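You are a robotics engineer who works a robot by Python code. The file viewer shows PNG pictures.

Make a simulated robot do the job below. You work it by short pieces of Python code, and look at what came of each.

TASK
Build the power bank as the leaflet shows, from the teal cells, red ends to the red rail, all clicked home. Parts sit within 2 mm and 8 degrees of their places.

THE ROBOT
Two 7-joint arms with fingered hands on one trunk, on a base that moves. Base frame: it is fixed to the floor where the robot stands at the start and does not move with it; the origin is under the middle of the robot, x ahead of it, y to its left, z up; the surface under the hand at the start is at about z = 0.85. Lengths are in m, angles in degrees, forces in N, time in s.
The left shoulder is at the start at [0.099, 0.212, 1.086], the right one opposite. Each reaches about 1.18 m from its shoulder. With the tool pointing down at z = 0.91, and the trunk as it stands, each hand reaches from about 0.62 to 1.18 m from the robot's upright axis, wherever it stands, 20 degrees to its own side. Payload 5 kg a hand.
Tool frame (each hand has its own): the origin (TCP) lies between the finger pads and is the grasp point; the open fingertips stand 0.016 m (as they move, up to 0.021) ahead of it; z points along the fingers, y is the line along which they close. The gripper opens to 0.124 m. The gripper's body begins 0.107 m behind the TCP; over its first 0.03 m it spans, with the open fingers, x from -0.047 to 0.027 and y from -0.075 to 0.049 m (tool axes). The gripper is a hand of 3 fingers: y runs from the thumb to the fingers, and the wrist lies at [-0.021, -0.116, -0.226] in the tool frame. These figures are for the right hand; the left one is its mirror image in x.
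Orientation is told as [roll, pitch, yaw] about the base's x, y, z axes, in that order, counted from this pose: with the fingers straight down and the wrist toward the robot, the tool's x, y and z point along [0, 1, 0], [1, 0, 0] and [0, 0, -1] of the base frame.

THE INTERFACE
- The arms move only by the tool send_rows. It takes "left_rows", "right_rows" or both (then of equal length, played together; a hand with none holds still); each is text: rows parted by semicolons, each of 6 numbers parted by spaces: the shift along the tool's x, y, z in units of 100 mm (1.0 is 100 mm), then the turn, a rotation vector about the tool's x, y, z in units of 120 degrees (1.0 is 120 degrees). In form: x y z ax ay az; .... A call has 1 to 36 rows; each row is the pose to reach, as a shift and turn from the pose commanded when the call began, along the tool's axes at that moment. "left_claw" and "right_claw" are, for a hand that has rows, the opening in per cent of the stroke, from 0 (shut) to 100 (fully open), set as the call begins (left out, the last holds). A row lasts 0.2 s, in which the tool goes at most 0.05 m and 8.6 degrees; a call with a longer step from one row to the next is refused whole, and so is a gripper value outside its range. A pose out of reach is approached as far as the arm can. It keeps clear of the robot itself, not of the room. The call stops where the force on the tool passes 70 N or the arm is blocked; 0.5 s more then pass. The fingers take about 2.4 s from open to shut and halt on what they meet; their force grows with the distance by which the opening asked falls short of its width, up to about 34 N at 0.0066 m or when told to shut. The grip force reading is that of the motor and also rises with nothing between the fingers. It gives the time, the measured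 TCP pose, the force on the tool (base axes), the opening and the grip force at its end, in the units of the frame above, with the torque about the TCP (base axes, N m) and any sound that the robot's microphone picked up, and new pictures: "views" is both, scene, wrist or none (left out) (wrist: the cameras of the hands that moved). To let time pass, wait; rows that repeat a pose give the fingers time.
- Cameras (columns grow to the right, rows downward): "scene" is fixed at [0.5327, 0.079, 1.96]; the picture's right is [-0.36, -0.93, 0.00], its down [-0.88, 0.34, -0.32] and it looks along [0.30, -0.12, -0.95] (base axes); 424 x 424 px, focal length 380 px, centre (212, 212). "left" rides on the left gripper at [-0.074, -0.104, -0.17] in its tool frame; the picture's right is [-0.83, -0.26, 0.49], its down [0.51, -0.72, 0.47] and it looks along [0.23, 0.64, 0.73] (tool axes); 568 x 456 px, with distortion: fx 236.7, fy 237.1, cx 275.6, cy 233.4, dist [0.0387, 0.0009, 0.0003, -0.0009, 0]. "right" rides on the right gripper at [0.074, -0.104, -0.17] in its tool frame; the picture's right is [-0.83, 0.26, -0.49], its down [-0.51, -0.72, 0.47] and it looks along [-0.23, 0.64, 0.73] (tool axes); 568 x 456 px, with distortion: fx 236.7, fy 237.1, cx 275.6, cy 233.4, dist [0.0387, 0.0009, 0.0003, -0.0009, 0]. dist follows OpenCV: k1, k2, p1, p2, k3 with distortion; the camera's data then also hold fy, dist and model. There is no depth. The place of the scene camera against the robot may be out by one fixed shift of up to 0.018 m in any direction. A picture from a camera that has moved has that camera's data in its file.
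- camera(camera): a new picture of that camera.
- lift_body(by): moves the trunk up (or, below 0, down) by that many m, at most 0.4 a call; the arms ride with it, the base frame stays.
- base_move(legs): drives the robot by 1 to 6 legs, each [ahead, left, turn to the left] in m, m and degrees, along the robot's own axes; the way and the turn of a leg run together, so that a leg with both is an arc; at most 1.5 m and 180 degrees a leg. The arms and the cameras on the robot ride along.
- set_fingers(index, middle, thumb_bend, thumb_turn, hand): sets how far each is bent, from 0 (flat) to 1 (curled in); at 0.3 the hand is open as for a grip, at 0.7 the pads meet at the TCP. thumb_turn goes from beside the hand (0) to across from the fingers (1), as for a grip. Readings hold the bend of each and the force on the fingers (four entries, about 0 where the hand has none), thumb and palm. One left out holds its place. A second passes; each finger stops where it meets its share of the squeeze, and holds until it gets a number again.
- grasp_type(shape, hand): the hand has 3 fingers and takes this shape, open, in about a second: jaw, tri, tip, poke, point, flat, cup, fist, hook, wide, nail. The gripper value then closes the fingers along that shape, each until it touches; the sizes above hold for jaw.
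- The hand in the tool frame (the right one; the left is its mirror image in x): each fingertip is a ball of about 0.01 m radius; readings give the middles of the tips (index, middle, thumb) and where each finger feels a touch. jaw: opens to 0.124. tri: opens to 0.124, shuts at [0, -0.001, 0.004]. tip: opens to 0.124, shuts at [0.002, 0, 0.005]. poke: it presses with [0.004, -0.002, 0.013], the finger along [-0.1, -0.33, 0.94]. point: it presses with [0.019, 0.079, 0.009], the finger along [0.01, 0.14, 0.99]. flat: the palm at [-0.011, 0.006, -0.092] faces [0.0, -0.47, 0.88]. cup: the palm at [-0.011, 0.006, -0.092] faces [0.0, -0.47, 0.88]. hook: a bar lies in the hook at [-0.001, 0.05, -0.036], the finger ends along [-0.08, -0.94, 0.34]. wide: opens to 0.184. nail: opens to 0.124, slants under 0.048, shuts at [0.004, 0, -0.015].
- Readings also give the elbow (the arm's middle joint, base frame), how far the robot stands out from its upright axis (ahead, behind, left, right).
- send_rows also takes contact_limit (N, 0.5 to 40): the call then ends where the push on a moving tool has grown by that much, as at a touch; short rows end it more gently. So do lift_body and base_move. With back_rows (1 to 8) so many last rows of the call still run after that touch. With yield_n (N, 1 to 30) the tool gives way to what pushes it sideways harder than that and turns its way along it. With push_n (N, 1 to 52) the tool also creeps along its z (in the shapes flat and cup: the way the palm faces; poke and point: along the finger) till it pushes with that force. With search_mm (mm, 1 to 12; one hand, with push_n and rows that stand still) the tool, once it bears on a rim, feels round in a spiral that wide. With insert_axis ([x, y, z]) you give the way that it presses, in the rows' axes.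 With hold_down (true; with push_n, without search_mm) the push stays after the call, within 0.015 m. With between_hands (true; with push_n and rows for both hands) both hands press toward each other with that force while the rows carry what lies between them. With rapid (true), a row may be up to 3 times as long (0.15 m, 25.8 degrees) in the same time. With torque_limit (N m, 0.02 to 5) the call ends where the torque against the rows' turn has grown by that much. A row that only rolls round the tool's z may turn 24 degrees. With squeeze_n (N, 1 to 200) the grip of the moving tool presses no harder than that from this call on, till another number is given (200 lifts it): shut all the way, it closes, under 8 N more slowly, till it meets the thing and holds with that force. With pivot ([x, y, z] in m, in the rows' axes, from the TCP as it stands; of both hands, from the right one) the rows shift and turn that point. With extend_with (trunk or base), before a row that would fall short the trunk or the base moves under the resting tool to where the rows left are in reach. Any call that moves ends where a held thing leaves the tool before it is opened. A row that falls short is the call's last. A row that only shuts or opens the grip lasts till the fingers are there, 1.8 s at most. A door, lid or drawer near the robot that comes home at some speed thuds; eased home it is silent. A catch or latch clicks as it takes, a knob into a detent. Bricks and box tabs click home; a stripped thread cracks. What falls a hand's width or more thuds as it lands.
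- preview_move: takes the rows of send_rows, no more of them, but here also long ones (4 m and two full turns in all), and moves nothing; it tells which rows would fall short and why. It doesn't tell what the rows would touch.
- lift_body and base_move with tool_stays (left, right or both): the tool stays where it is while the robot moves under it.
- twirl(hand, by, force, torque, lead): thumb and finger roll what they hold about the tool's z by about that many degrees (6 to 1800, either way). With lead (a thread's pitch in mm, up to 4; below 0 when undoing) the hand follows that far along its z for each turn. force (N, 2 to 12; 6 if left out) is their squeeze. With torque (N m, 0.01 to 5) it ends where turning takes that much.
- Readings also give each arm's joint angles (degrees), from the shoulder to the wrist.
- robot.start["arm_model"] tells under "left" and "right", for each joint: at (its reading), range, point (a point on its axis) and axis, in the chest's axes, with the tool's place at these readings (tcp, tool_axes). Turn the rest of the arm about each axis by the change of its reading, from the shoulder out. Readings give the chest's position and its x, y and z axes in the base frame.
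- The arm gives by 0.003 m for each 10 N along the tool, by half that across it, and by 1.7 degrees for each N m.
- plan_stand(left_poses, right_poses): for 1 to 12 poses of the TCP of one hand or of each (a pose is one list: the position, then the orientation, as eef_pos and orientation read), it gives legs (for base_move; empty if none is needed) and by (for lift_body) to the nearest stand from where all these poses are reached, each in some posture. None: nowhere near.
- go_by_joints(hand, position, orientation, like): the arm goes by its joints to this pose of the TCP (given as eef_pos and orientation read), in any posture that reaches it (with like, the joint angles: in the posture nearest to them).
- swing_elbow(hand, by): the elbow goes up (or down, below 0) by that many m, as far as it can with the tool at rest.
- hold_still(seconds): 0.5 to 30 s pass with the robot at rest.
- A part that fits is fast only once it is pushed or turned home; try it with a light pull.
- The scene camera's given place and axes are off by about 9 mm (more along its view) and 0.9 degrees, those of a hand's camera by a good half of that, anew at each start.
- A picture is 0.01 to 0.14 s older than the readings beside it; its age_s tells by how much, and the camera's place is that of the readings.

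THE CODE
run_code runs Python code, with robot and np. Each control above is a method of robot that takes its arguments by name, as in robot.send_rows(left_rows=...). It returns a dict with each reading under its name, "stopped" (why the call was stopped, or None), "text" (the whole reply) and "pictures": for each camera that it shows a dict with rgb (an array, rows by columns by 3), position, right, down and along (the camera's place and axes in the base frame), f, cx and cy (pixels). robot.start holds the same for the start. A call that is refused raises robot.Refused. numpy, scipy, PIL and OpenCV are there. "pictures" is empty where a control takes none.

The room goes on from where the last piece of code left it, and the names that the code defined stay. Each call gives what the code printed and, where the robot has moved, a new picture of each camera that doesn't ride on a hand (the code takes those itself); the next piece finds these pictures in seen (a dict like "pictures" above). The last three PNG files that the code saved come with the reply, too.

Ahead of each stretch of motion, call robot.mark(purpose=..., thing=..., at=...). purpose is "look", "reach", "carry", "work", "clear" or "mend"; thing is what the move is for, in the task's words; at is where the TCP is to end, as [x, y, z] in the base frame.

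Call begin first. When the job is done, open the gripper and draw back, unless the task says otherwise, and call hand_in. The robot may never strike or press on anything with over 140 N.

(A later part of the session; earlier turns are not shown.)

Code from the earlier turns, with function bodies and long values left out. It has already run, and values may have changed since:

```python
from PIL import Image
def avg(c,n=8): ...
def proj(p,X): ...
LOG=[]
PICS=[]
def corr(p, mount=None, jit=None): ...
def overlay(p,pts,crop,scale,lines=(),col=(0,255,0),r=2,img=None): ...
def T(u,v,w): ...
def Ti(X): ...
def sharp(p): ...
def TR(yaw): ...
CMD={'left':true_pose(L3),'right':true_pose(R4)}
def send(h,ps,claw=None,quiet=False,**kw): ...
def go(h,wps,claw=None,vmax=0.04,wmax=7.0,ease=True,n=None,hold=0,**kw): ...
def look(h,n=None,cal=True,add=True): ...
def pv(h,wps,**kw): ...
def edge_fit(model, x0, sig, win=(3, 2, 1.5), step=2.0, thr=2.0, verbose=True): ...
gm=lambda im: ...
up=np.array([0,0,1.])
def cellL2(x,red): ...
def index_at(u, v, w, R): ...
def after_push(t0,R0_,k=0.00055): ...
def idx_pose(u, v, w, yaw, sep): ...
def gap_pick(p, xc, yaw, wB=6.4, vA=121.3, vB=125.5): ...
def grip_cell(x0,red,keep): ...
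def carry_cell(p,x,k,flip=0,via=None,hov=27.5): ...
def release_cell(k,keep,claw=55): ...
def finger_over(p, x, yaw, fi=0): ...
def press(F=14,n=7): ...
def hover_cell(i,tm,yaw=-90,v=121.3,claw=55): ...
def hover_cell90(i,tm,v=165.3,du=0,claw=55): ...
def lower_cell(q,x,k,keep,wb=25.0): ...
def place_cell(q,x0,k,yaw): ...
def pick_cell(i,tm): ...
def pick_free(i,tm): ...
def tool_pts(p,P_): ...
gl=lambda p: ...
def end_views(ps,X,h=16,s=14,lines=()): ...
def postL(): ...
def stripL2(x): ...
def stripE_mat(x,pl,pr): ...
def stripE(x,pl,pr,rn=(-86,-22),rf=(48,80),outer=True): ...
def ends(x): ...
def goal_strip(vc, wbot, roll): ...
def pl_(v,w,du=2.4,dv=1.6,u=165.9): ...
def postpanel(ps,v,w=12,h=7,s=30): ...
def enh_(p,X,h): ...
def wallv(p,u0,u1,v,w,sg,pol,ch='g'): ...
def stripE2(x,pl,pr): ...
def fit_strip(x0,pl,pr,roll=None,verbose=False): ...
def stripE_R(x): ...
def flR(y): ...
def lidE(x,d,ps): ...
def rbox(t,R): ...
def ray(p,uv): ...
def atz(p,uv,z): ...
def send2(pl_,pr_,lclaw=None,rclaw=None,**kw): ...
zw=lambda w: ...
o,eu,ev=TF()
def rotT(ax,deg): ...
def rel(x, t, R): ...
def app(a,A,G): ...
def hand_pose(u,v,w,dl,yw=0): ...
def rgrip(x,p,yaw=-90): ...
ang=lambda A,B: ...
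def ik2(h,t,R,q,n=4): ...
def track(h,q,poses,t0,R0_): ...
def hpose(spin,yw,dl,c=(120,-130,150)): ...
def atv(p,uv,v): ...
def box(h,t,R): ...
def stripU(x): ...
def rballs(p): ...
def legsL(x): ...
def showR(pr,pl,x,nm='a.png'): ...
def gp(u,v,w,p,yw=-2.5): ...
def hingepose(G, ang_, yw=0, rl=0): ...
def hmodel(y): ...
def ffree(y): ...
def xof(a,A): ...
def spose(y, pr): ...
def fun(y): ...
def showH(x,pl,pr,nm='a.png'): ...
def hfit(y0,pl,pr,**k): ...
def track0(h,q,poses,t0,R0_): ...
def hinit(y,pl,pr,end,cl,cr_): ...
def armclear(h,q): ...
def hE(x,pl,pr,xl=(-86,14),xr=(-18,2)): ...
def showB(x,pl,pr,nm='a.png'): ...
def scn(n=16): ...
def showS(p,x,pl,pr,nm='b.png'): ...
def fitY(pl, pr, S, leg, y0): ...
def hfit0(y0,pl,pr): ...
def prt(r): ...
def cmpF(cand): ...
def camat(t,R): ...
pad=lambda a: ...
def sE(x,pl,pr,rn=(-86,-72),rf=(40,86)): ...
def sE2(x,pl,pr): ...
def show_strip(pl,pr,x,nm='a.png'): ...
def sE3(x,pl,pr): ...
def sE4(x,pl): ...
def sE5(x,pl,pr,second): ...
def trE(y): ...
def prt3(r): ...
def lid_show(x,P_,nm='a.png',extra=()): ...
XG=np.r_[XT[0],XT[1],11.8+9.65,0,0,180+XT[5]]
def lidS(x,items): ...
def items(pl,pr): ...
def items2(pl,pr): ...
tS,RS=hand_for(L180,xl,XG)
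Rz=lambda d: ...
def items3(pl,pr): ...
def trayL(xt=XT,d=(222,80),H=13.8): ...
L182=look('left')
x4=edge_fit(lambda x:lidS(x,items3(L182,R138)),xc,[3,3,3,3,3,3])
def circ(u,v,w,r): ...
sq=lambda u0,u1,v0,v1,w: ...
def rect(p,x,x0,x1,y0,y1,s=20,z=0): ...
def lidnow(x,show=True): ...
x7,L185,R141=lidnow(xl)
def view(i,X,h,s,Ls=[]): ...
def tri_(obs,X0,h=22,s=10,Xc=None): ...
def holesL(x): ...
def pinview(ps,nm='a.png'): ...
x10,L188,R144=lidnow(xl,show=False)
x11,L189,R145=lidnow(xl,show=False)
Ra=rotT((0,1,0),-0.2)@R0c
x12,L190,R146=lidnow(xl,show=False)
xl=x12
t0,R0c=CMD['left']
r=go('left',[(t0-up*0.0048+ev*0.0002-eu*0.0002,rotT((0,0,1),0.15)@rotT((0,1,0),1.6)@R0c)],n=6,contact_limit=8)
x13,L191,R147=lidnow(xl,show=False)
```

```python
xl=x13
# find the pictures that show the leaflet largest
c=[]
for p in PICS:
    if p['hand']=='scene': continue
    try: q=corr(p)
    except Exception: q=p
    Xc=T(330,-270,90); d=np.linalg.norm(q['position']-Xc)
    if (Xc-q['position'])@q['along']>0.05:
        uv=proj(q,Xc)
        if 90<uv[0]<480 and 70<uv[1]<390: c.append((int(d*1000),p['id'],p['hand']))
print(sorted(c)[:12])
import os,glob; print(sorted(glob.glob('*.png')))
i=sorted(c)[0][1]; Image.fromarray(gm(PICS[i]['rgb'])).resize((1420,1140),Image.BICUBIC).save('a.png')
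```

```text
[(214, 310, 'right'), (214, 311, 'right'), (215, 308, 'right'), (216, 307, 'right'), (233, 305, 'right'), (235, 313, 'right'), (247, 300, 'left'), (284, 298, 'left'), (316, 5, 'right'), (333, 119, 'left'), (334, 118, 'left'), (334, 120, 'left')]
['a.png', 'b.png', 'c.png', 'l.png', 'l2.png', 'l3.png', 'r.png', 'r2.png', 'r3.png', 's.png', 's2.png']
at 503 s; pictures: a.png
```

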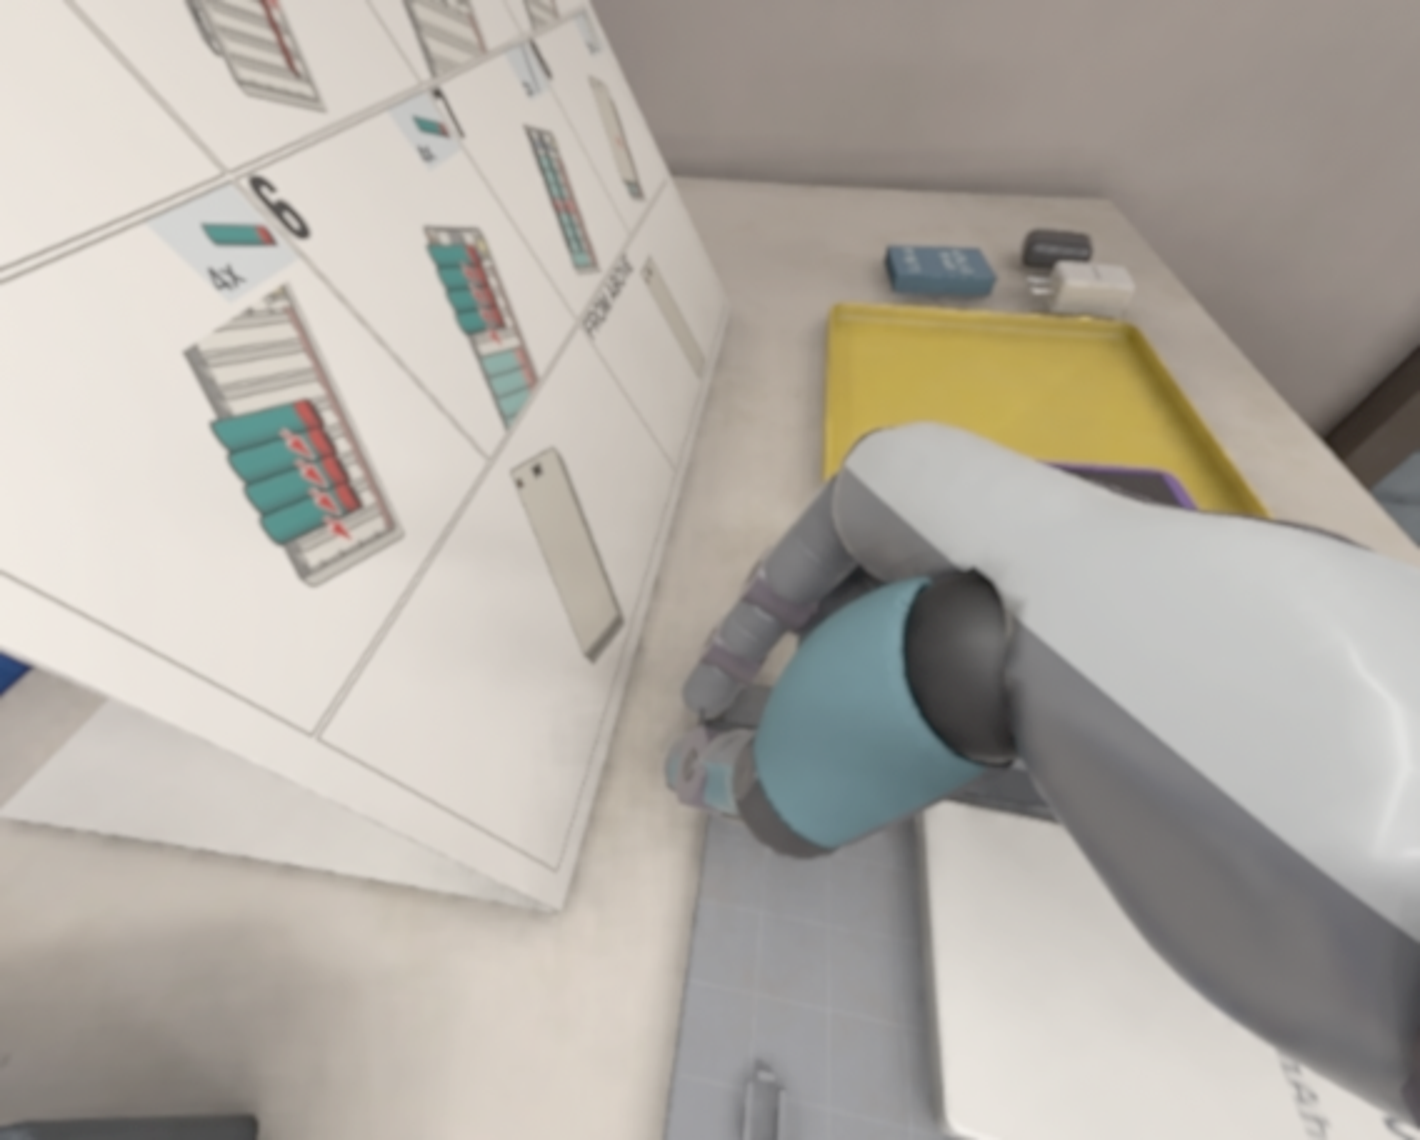

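```python
robot.mark(purpose='work',thing='lid',at=[float(v) for v in tS])
r,tm=press(10,5); prt3(r)
t0,R0c=CMD['left']; print(np.round(Ti(t0),1))
tp_=np.r_[t0[:2],(T(0,0,31.0))[2]]
r=go('left',[(tp_,R0c,0.002)],hold=2); prt3(r)
x14,L192,R148=lidnow(xl,show=False)
Image.fromarray(overlay(corr(R148),[],(70,310,260,420),7,[],img=gm(sharp(R148)))).save('b.png')
```

```text
t 503.9 stop: None | left T [99.5 -2.3 28. ] z 0.8956 [-0.2, 0.5, 79.4] F [-1.6, 0.6, 8.2] open 0.0755 g 8.0 [4.7, 3.7, 0.1, 0.0, 8.8, 0.0]
   > left_mean force: [-0.95, 0.99, 7.75]
   > left_touch: [[-0.0082, 0.041, 0.0052], [0.0164, 0.0409, 0.0053], [-0.0014, -0.0398, 0.0066]]
   > right_mean force: [0.02, 0.27, -0.31]
503.9 open 0.0755 g 8.0 [4.7, 3.7, 8.8] F [-1.6, 0.6, 8.2] M [0.01, 0.03, 0.02] [[-8.2, 48.8, 4.7], [15.0, 48.6, 3.8], [-0.8, -46.6, 4.7]] [[-8.2, 41.0, 5.2], [16.4, 40.9, 5.3], [-1.4, -39.8, 6.6]] []
[98.3 -1.7 23.5]
t 505.4 stop: None | left T [98.2 -1.1 29.5] z 0.8971 [-0.1, 0.3, 79.3] F [-1.3, -0.1, -2.2] open 0.0743 g 8.2 [3.6, 2.8, 0.0, 0.0, 5.3, 0.0]
   > left_mean force: [-0.86, 0.04, -1.86]
   > left_touch: [[-0.0073, 0.0422, 0.0063], [0.0145, 0.0408, 0.0056], [0.0003, -0.0395, 0.0065]]
   > right_mean force: [-0.38, -0.18, -0.33]
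505.4 open 0.0743 g 8.2 [3.6, 2.8, 5.3] F [-1.3, -0.1, -2.2] M [0.03, 0.02, 0.03] [[-7.4, 47.2, 5.4], [15.2, 48.9, 4.6], [-0.3, -47.2, 2.4]] [[-7.3, 42.2, 6.3], [14.5, 40.8, 5.6], [0.3, -39.5, 6.5]] []
pic 385 left 130 0 med 0.08 jit [ 0.36 -1.04  0.26] [-0.11 -0.07  0.04] sd [0.04 0.03 0.07] | T [98.69 -1.69 29.26] [-0.14  0.43 79.4 ] | true-cmd [ 0.35 -0.02 -1.74] [-0.12 -0.19  0.26]
pic 386 right 155 0 med 0.13 jit [ 2.82 -0.36 -0.12] [0.02 0.23 0.01] sd [0.12 0.13 0.15] | T [  94.39 -277.4   133.49] [ -47.78   47.83 -149.85] | true-cmd [ 2.   -1.5   1.81] [0.02 0.51 0.21]
x [ 96.17  -0.39  21.68  -0.25  -0.04 180.02] 
sd [0.08 0.07 0.08 0.11 0.07 0.05]
385:41/0.23 385:39/0.01 385:21/0.11 385:60/0.07 385:13/0.07 386:30/-0.19 386:12/-0.37 386:40/-0.04 386:19/-0.05
off seat [ 0.36  0.21  0.23 -0.25 -0.04  0.14] gaps far+v,far-v,near+v,near-v [ 0.3 -0.   0.5  0.1]
at 505 s; pictures: scene, b.png
```

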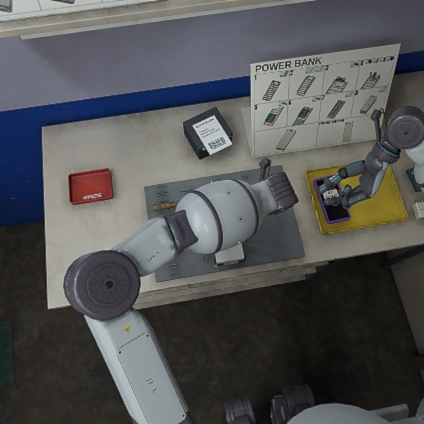

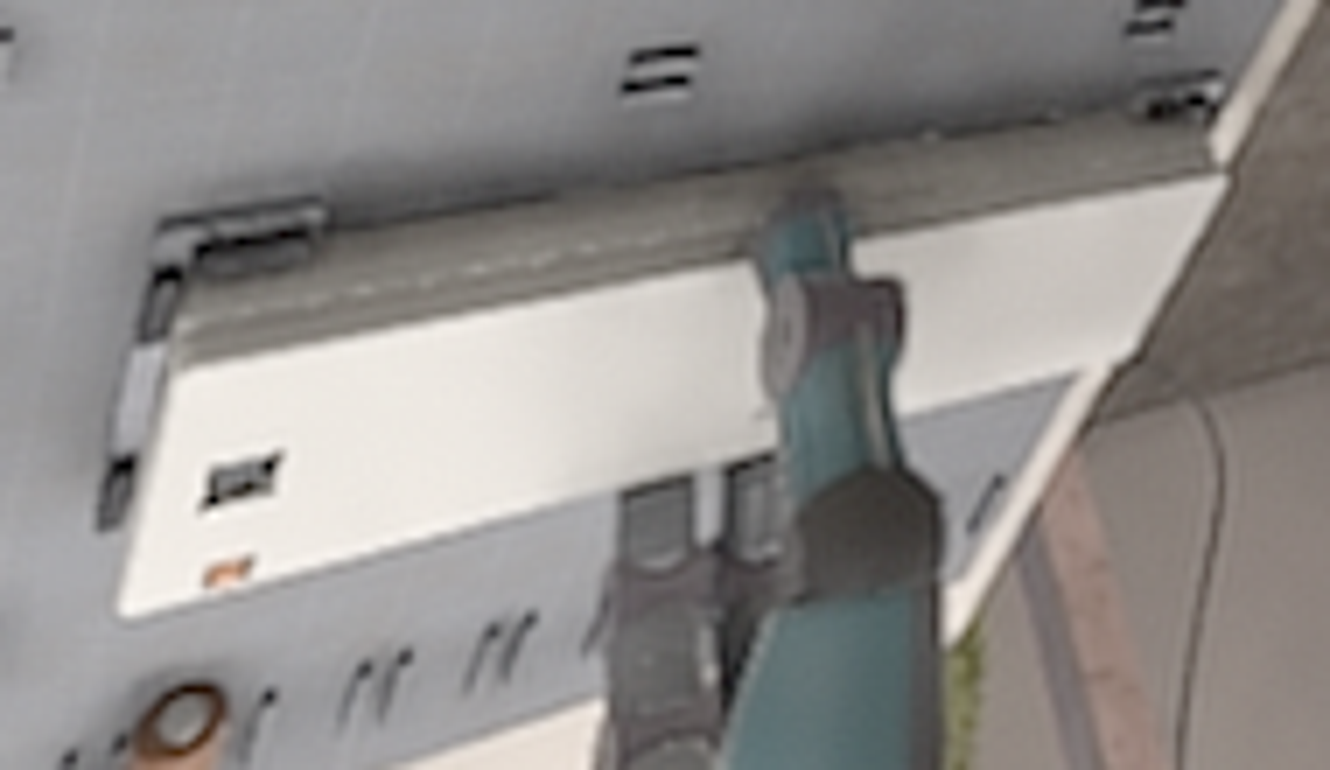

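```python
xl=x14
t0,R0c=CMD['left']
tE=T(40,110,170); RE=TR(25)
wq=[(t0+up*0.05,R0c),(T(80,30,140),TR(70)),(tE,RE)]
pv('left',wq)
tr,Rr=CMD['right']
print([np.round(Ti(tr+Rr@np.array([x,y,z])),0).tolist() for x in(-.037,.031) for y in(-.083,.08) for z in(.013,)])
robot.mark(purpose='clear',thing='lid',at=[float(v) for v in tE])
r=send('left',[(t0-up*0.001,R0c)]*3,claw=82); prt3(r)
```

```text
12 every row is in reach
[[101.0, -223.0, 206.0], [19.0, -293.0, 84.0], [160.0, -233.0, 173.0], [77.0, -304.0, 51.0]]
t 506.5 stop: None | left T [98.1 -2.8 29.1] z 0.8967 [-0.1, 0.5, 79.3] F [0.1, 0.4, 0.4] open 0.0914 g 0.0 [0.0, 0.0, 0.0, 0.0, 0.0, 0.1]
   > left_mean force: [-0.21, 0.18, -0.34]
   > right_mean force: [-0.45, -0.24, 0.2]
506.5 open 0.0914 g 0.0 [0.0, 0.0, 0.0] F [0.1, 0.4, 0.4] M [0.02, 0.03, 0.03] [[-7.9, 57.9, 4.8], [14.8, 57.1, 4.5], [0.1, -56.2, 3.9]] [] []
at 507 s; pictures: scene
```

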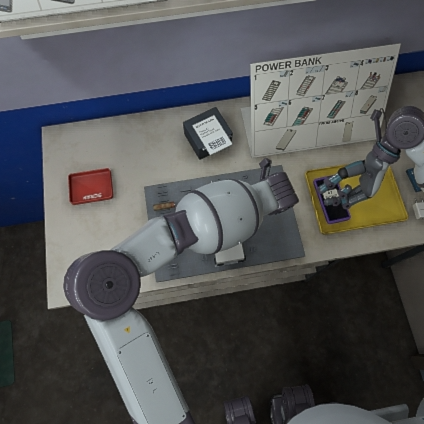

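```python
t0,R0c=CMD['left']
wq=[(t0+up*0.05,R0c),(T(80,30,140),TR(70)),(tE,RE)]
r=go('left',wq,claw=100); prt3(r)
L193=look('left'); R149=look('right')
Image.fromarray(overlay(corr(L193),[],(0,0,568,456),2,[],img=gm(sharp(L193)))).save('a.png')
Image.fromarray(overlay(corr(R149),[],(20,270,320,456),4,[],img=gm(sharp(R149)))).save('b.png')
```

```text
t 509.5 stop: None | left T [ 40.6 109.8 170.3] z 1.0379 [0.0, -0.3, 14.5] F [0.1, -0.2, 0.0] open 0.1236 g 0.2 [0.0, 0.0, 0.0, 0.0, 0.1, 0.0]
509.5 open 0.1236 g 0.2 [0.0, 0.0, 0.1] F [0.1, -0.2, 0.0] M [-0.04, -0.01, 0.01] [[-9.1, 71.4, 4.5], [15.3, 71.4, 5.1], [0.0, -72.1, 1.8]] [] []
pic 387 left 195 0 med 0.11 jit [-0.46 -0.14 -0.1 ] [-0.02  0.11 -0.04] sd [0.15 0.13 0.13] | T [ 40.45 110.36 169.62] [ 0.01 -0.16 14.44] | true-cmd [ 0.45  0.36 -0.38] [ 0.05 -0.15 -0.14]
pic 388 right 193 0 med 0.13 jit [ 2.4  -0.41 -0.1 ] [-0.    0.17  0.03] sd [0.1  0.12 0.13] | T [  94.11 -277.84  133.03] [ -47.72   47.87 -149.8 ] | true-cmd [ 1.71 -1.94  1.35] [0.   0.46 0.21]
at 509 s; pictures: scene, a.png, b.png
```

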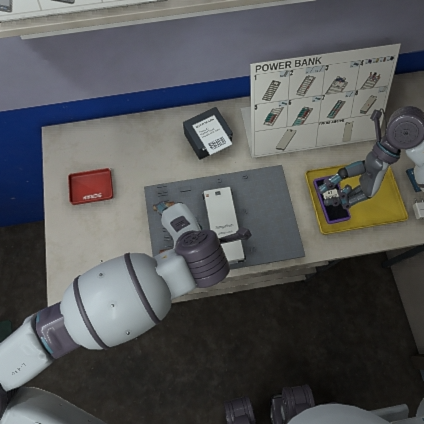

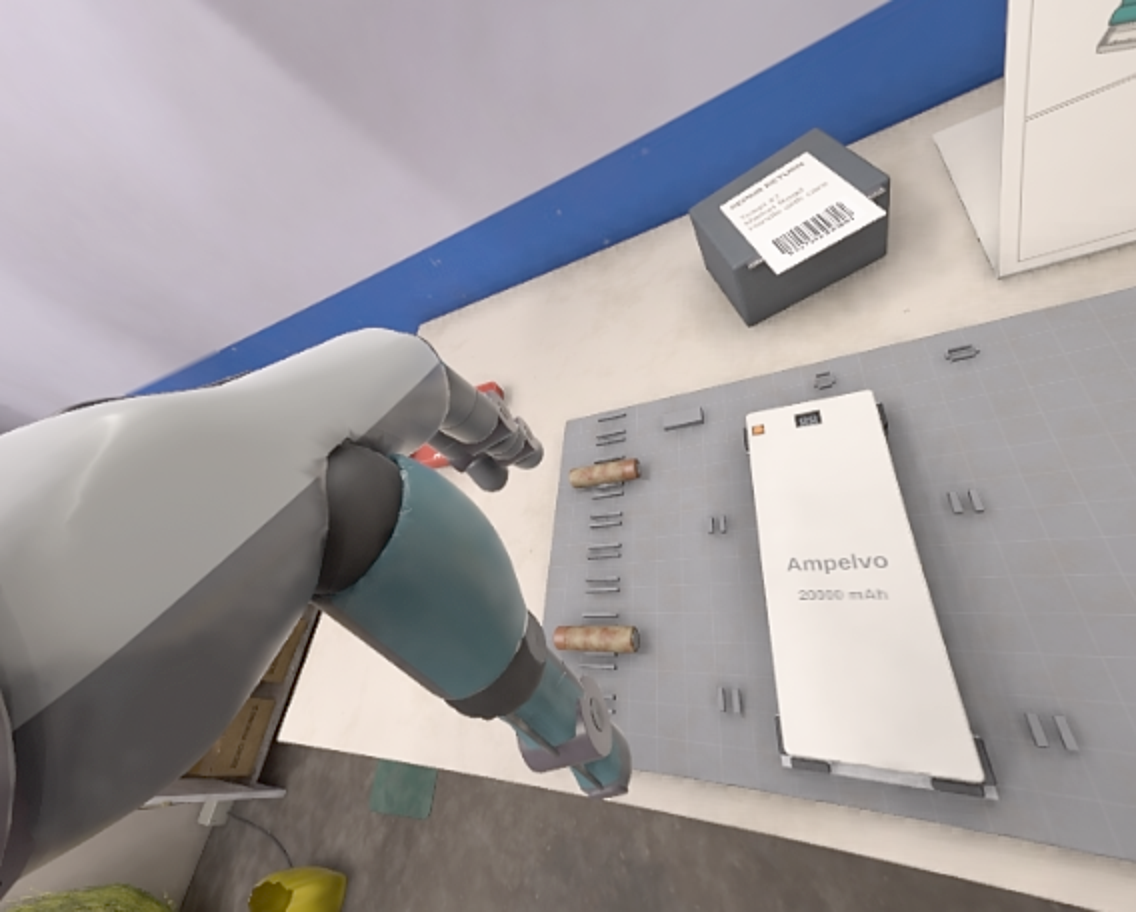

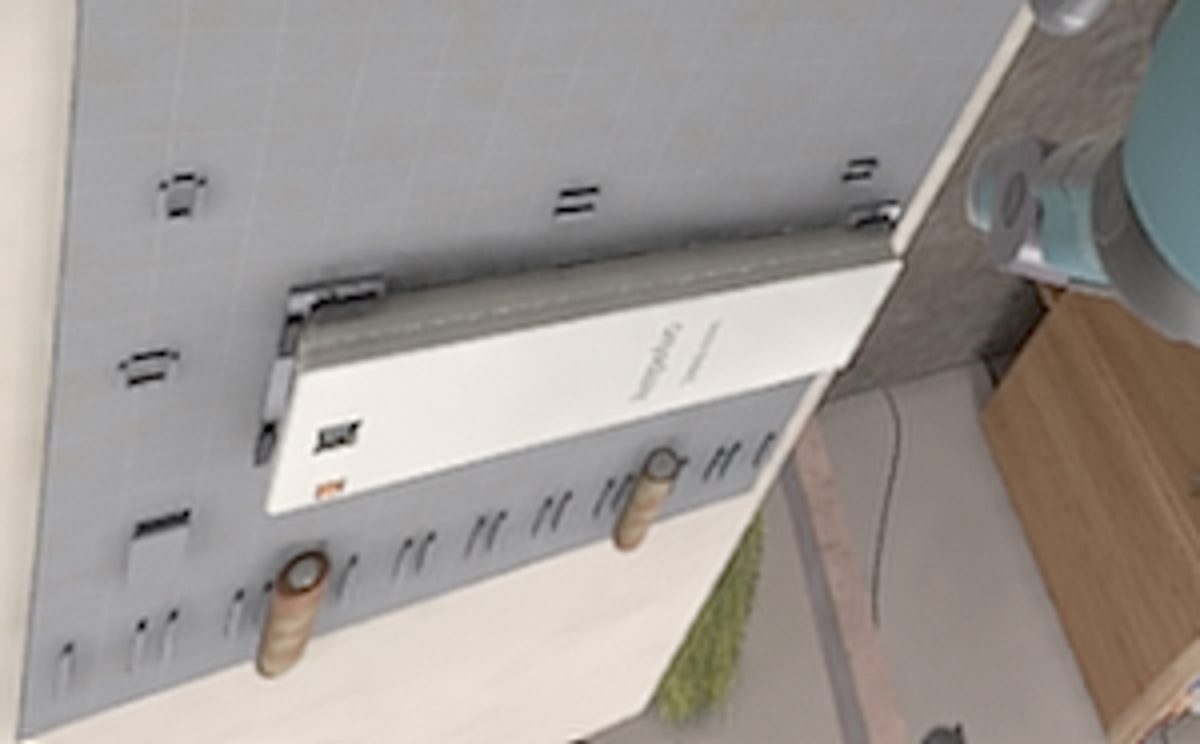

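```python
it=[(L193,'MV',0,-0.9,0.9,1),(L193,'NU',0,-0.8,0.8,1),(L193,'PV',0,-0.9,0.75,1),(L193,'FU',0,-0.8,0.8,1),
    (R149,'MV',0,-0.9,0.7,1),(R149,'FU',0,-0.8,0.8,1),(R149,'PV',0,-0.9,0.9,1)]
xf=edge_fit(lambda x:lidS(x,it),xl,[3,3,3,3,3,3]); print('lid off seat',np.round(xf-np.array(XG),2))
for r_ in LOG:
    h=[l for l in r_.get('text','').split('\n') if 'heard' in l]
    if h: print(r_.get('time_s'),h)
tr,Rr=CMD['right']; te=tr+up*0.05-ev*0.02
robot.mark(purpose='clear',thing='power bank',at=[float(v) for v in te])
r=go('right',[(te,Rr,0.012)],claw=100)
s1=avg('scene',6)['rgb']; s0=robot.start['pictures']['scene']['rgb']
Image.fromarray(np.hstack([np.array(Image.fromarray(gm(np.asarray(s,float))).crop((30,30,424,320)).resize((788,580),Image.BICUBIC)) for s in (s0,s1)])).save('a.png')
```

```text
x [ 95.61  -0.63  21.89  -0.58  -0.02 180.07] 
sd [0.08 0.07 0.09 0.15 0.08 0.06]
387:76/-0.10 387:26/-0.14 387:80/0.01 387:41/-0.06 388:61/0.11 388:12/-0.16 388:68/-0.10
lid off seat [-0.2  -0.03  0.44 -0.58 -0.02  0.19]
110.8 ['heard: snap']
266.0 ['heard: snap']
279.7 ['heard: snap']
296.6 ['heard: snap']
314.2 ['heard: snap']
328.2 ['heard: snap']
341.7 ['heard: snap']
355.8 ['heard: snap']
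372.8 ['heard: snap']
390.5 ['heard: snap']
468.6 ['heard: snap']
470.9 ['heard: pop']
474.2 ['heard: snap']
502.8 ['heard: snap']
t 511.2 stop: None | right T [  92.5 -296.8  183.2] z 1.0508 [-47.6, 48.0, -149.7] F [0.0, 0.3, -0.4] open 0.1151 g 0.1 [0.1, 0.0, 0.0, 0.1, 0.0, 0.0]
at 513 s; pictures: scene, a.png
```

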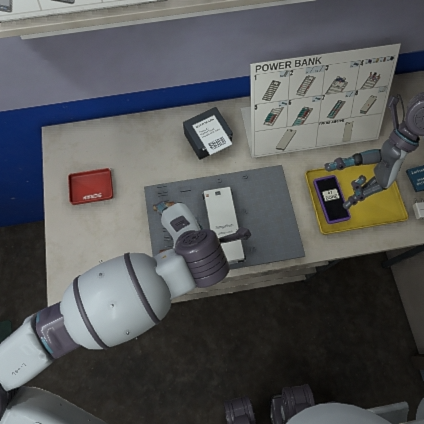

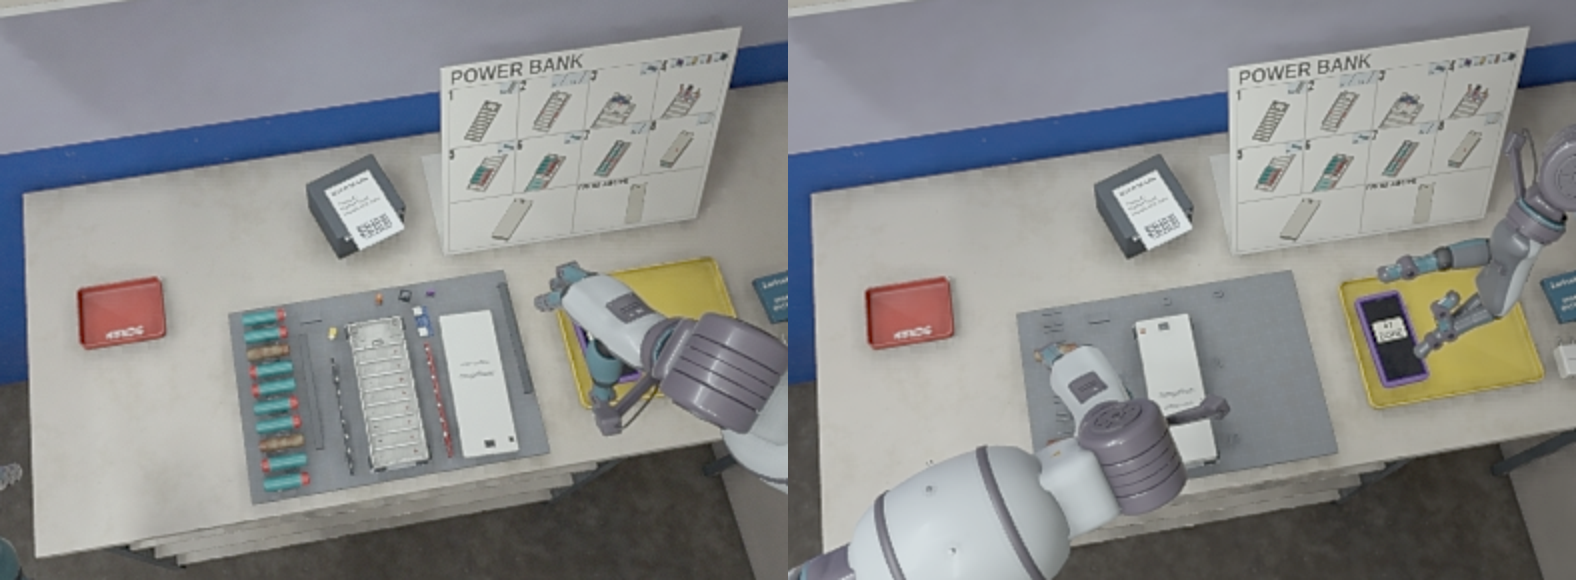

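Request:
hand_in()

```text
Handed in.
```

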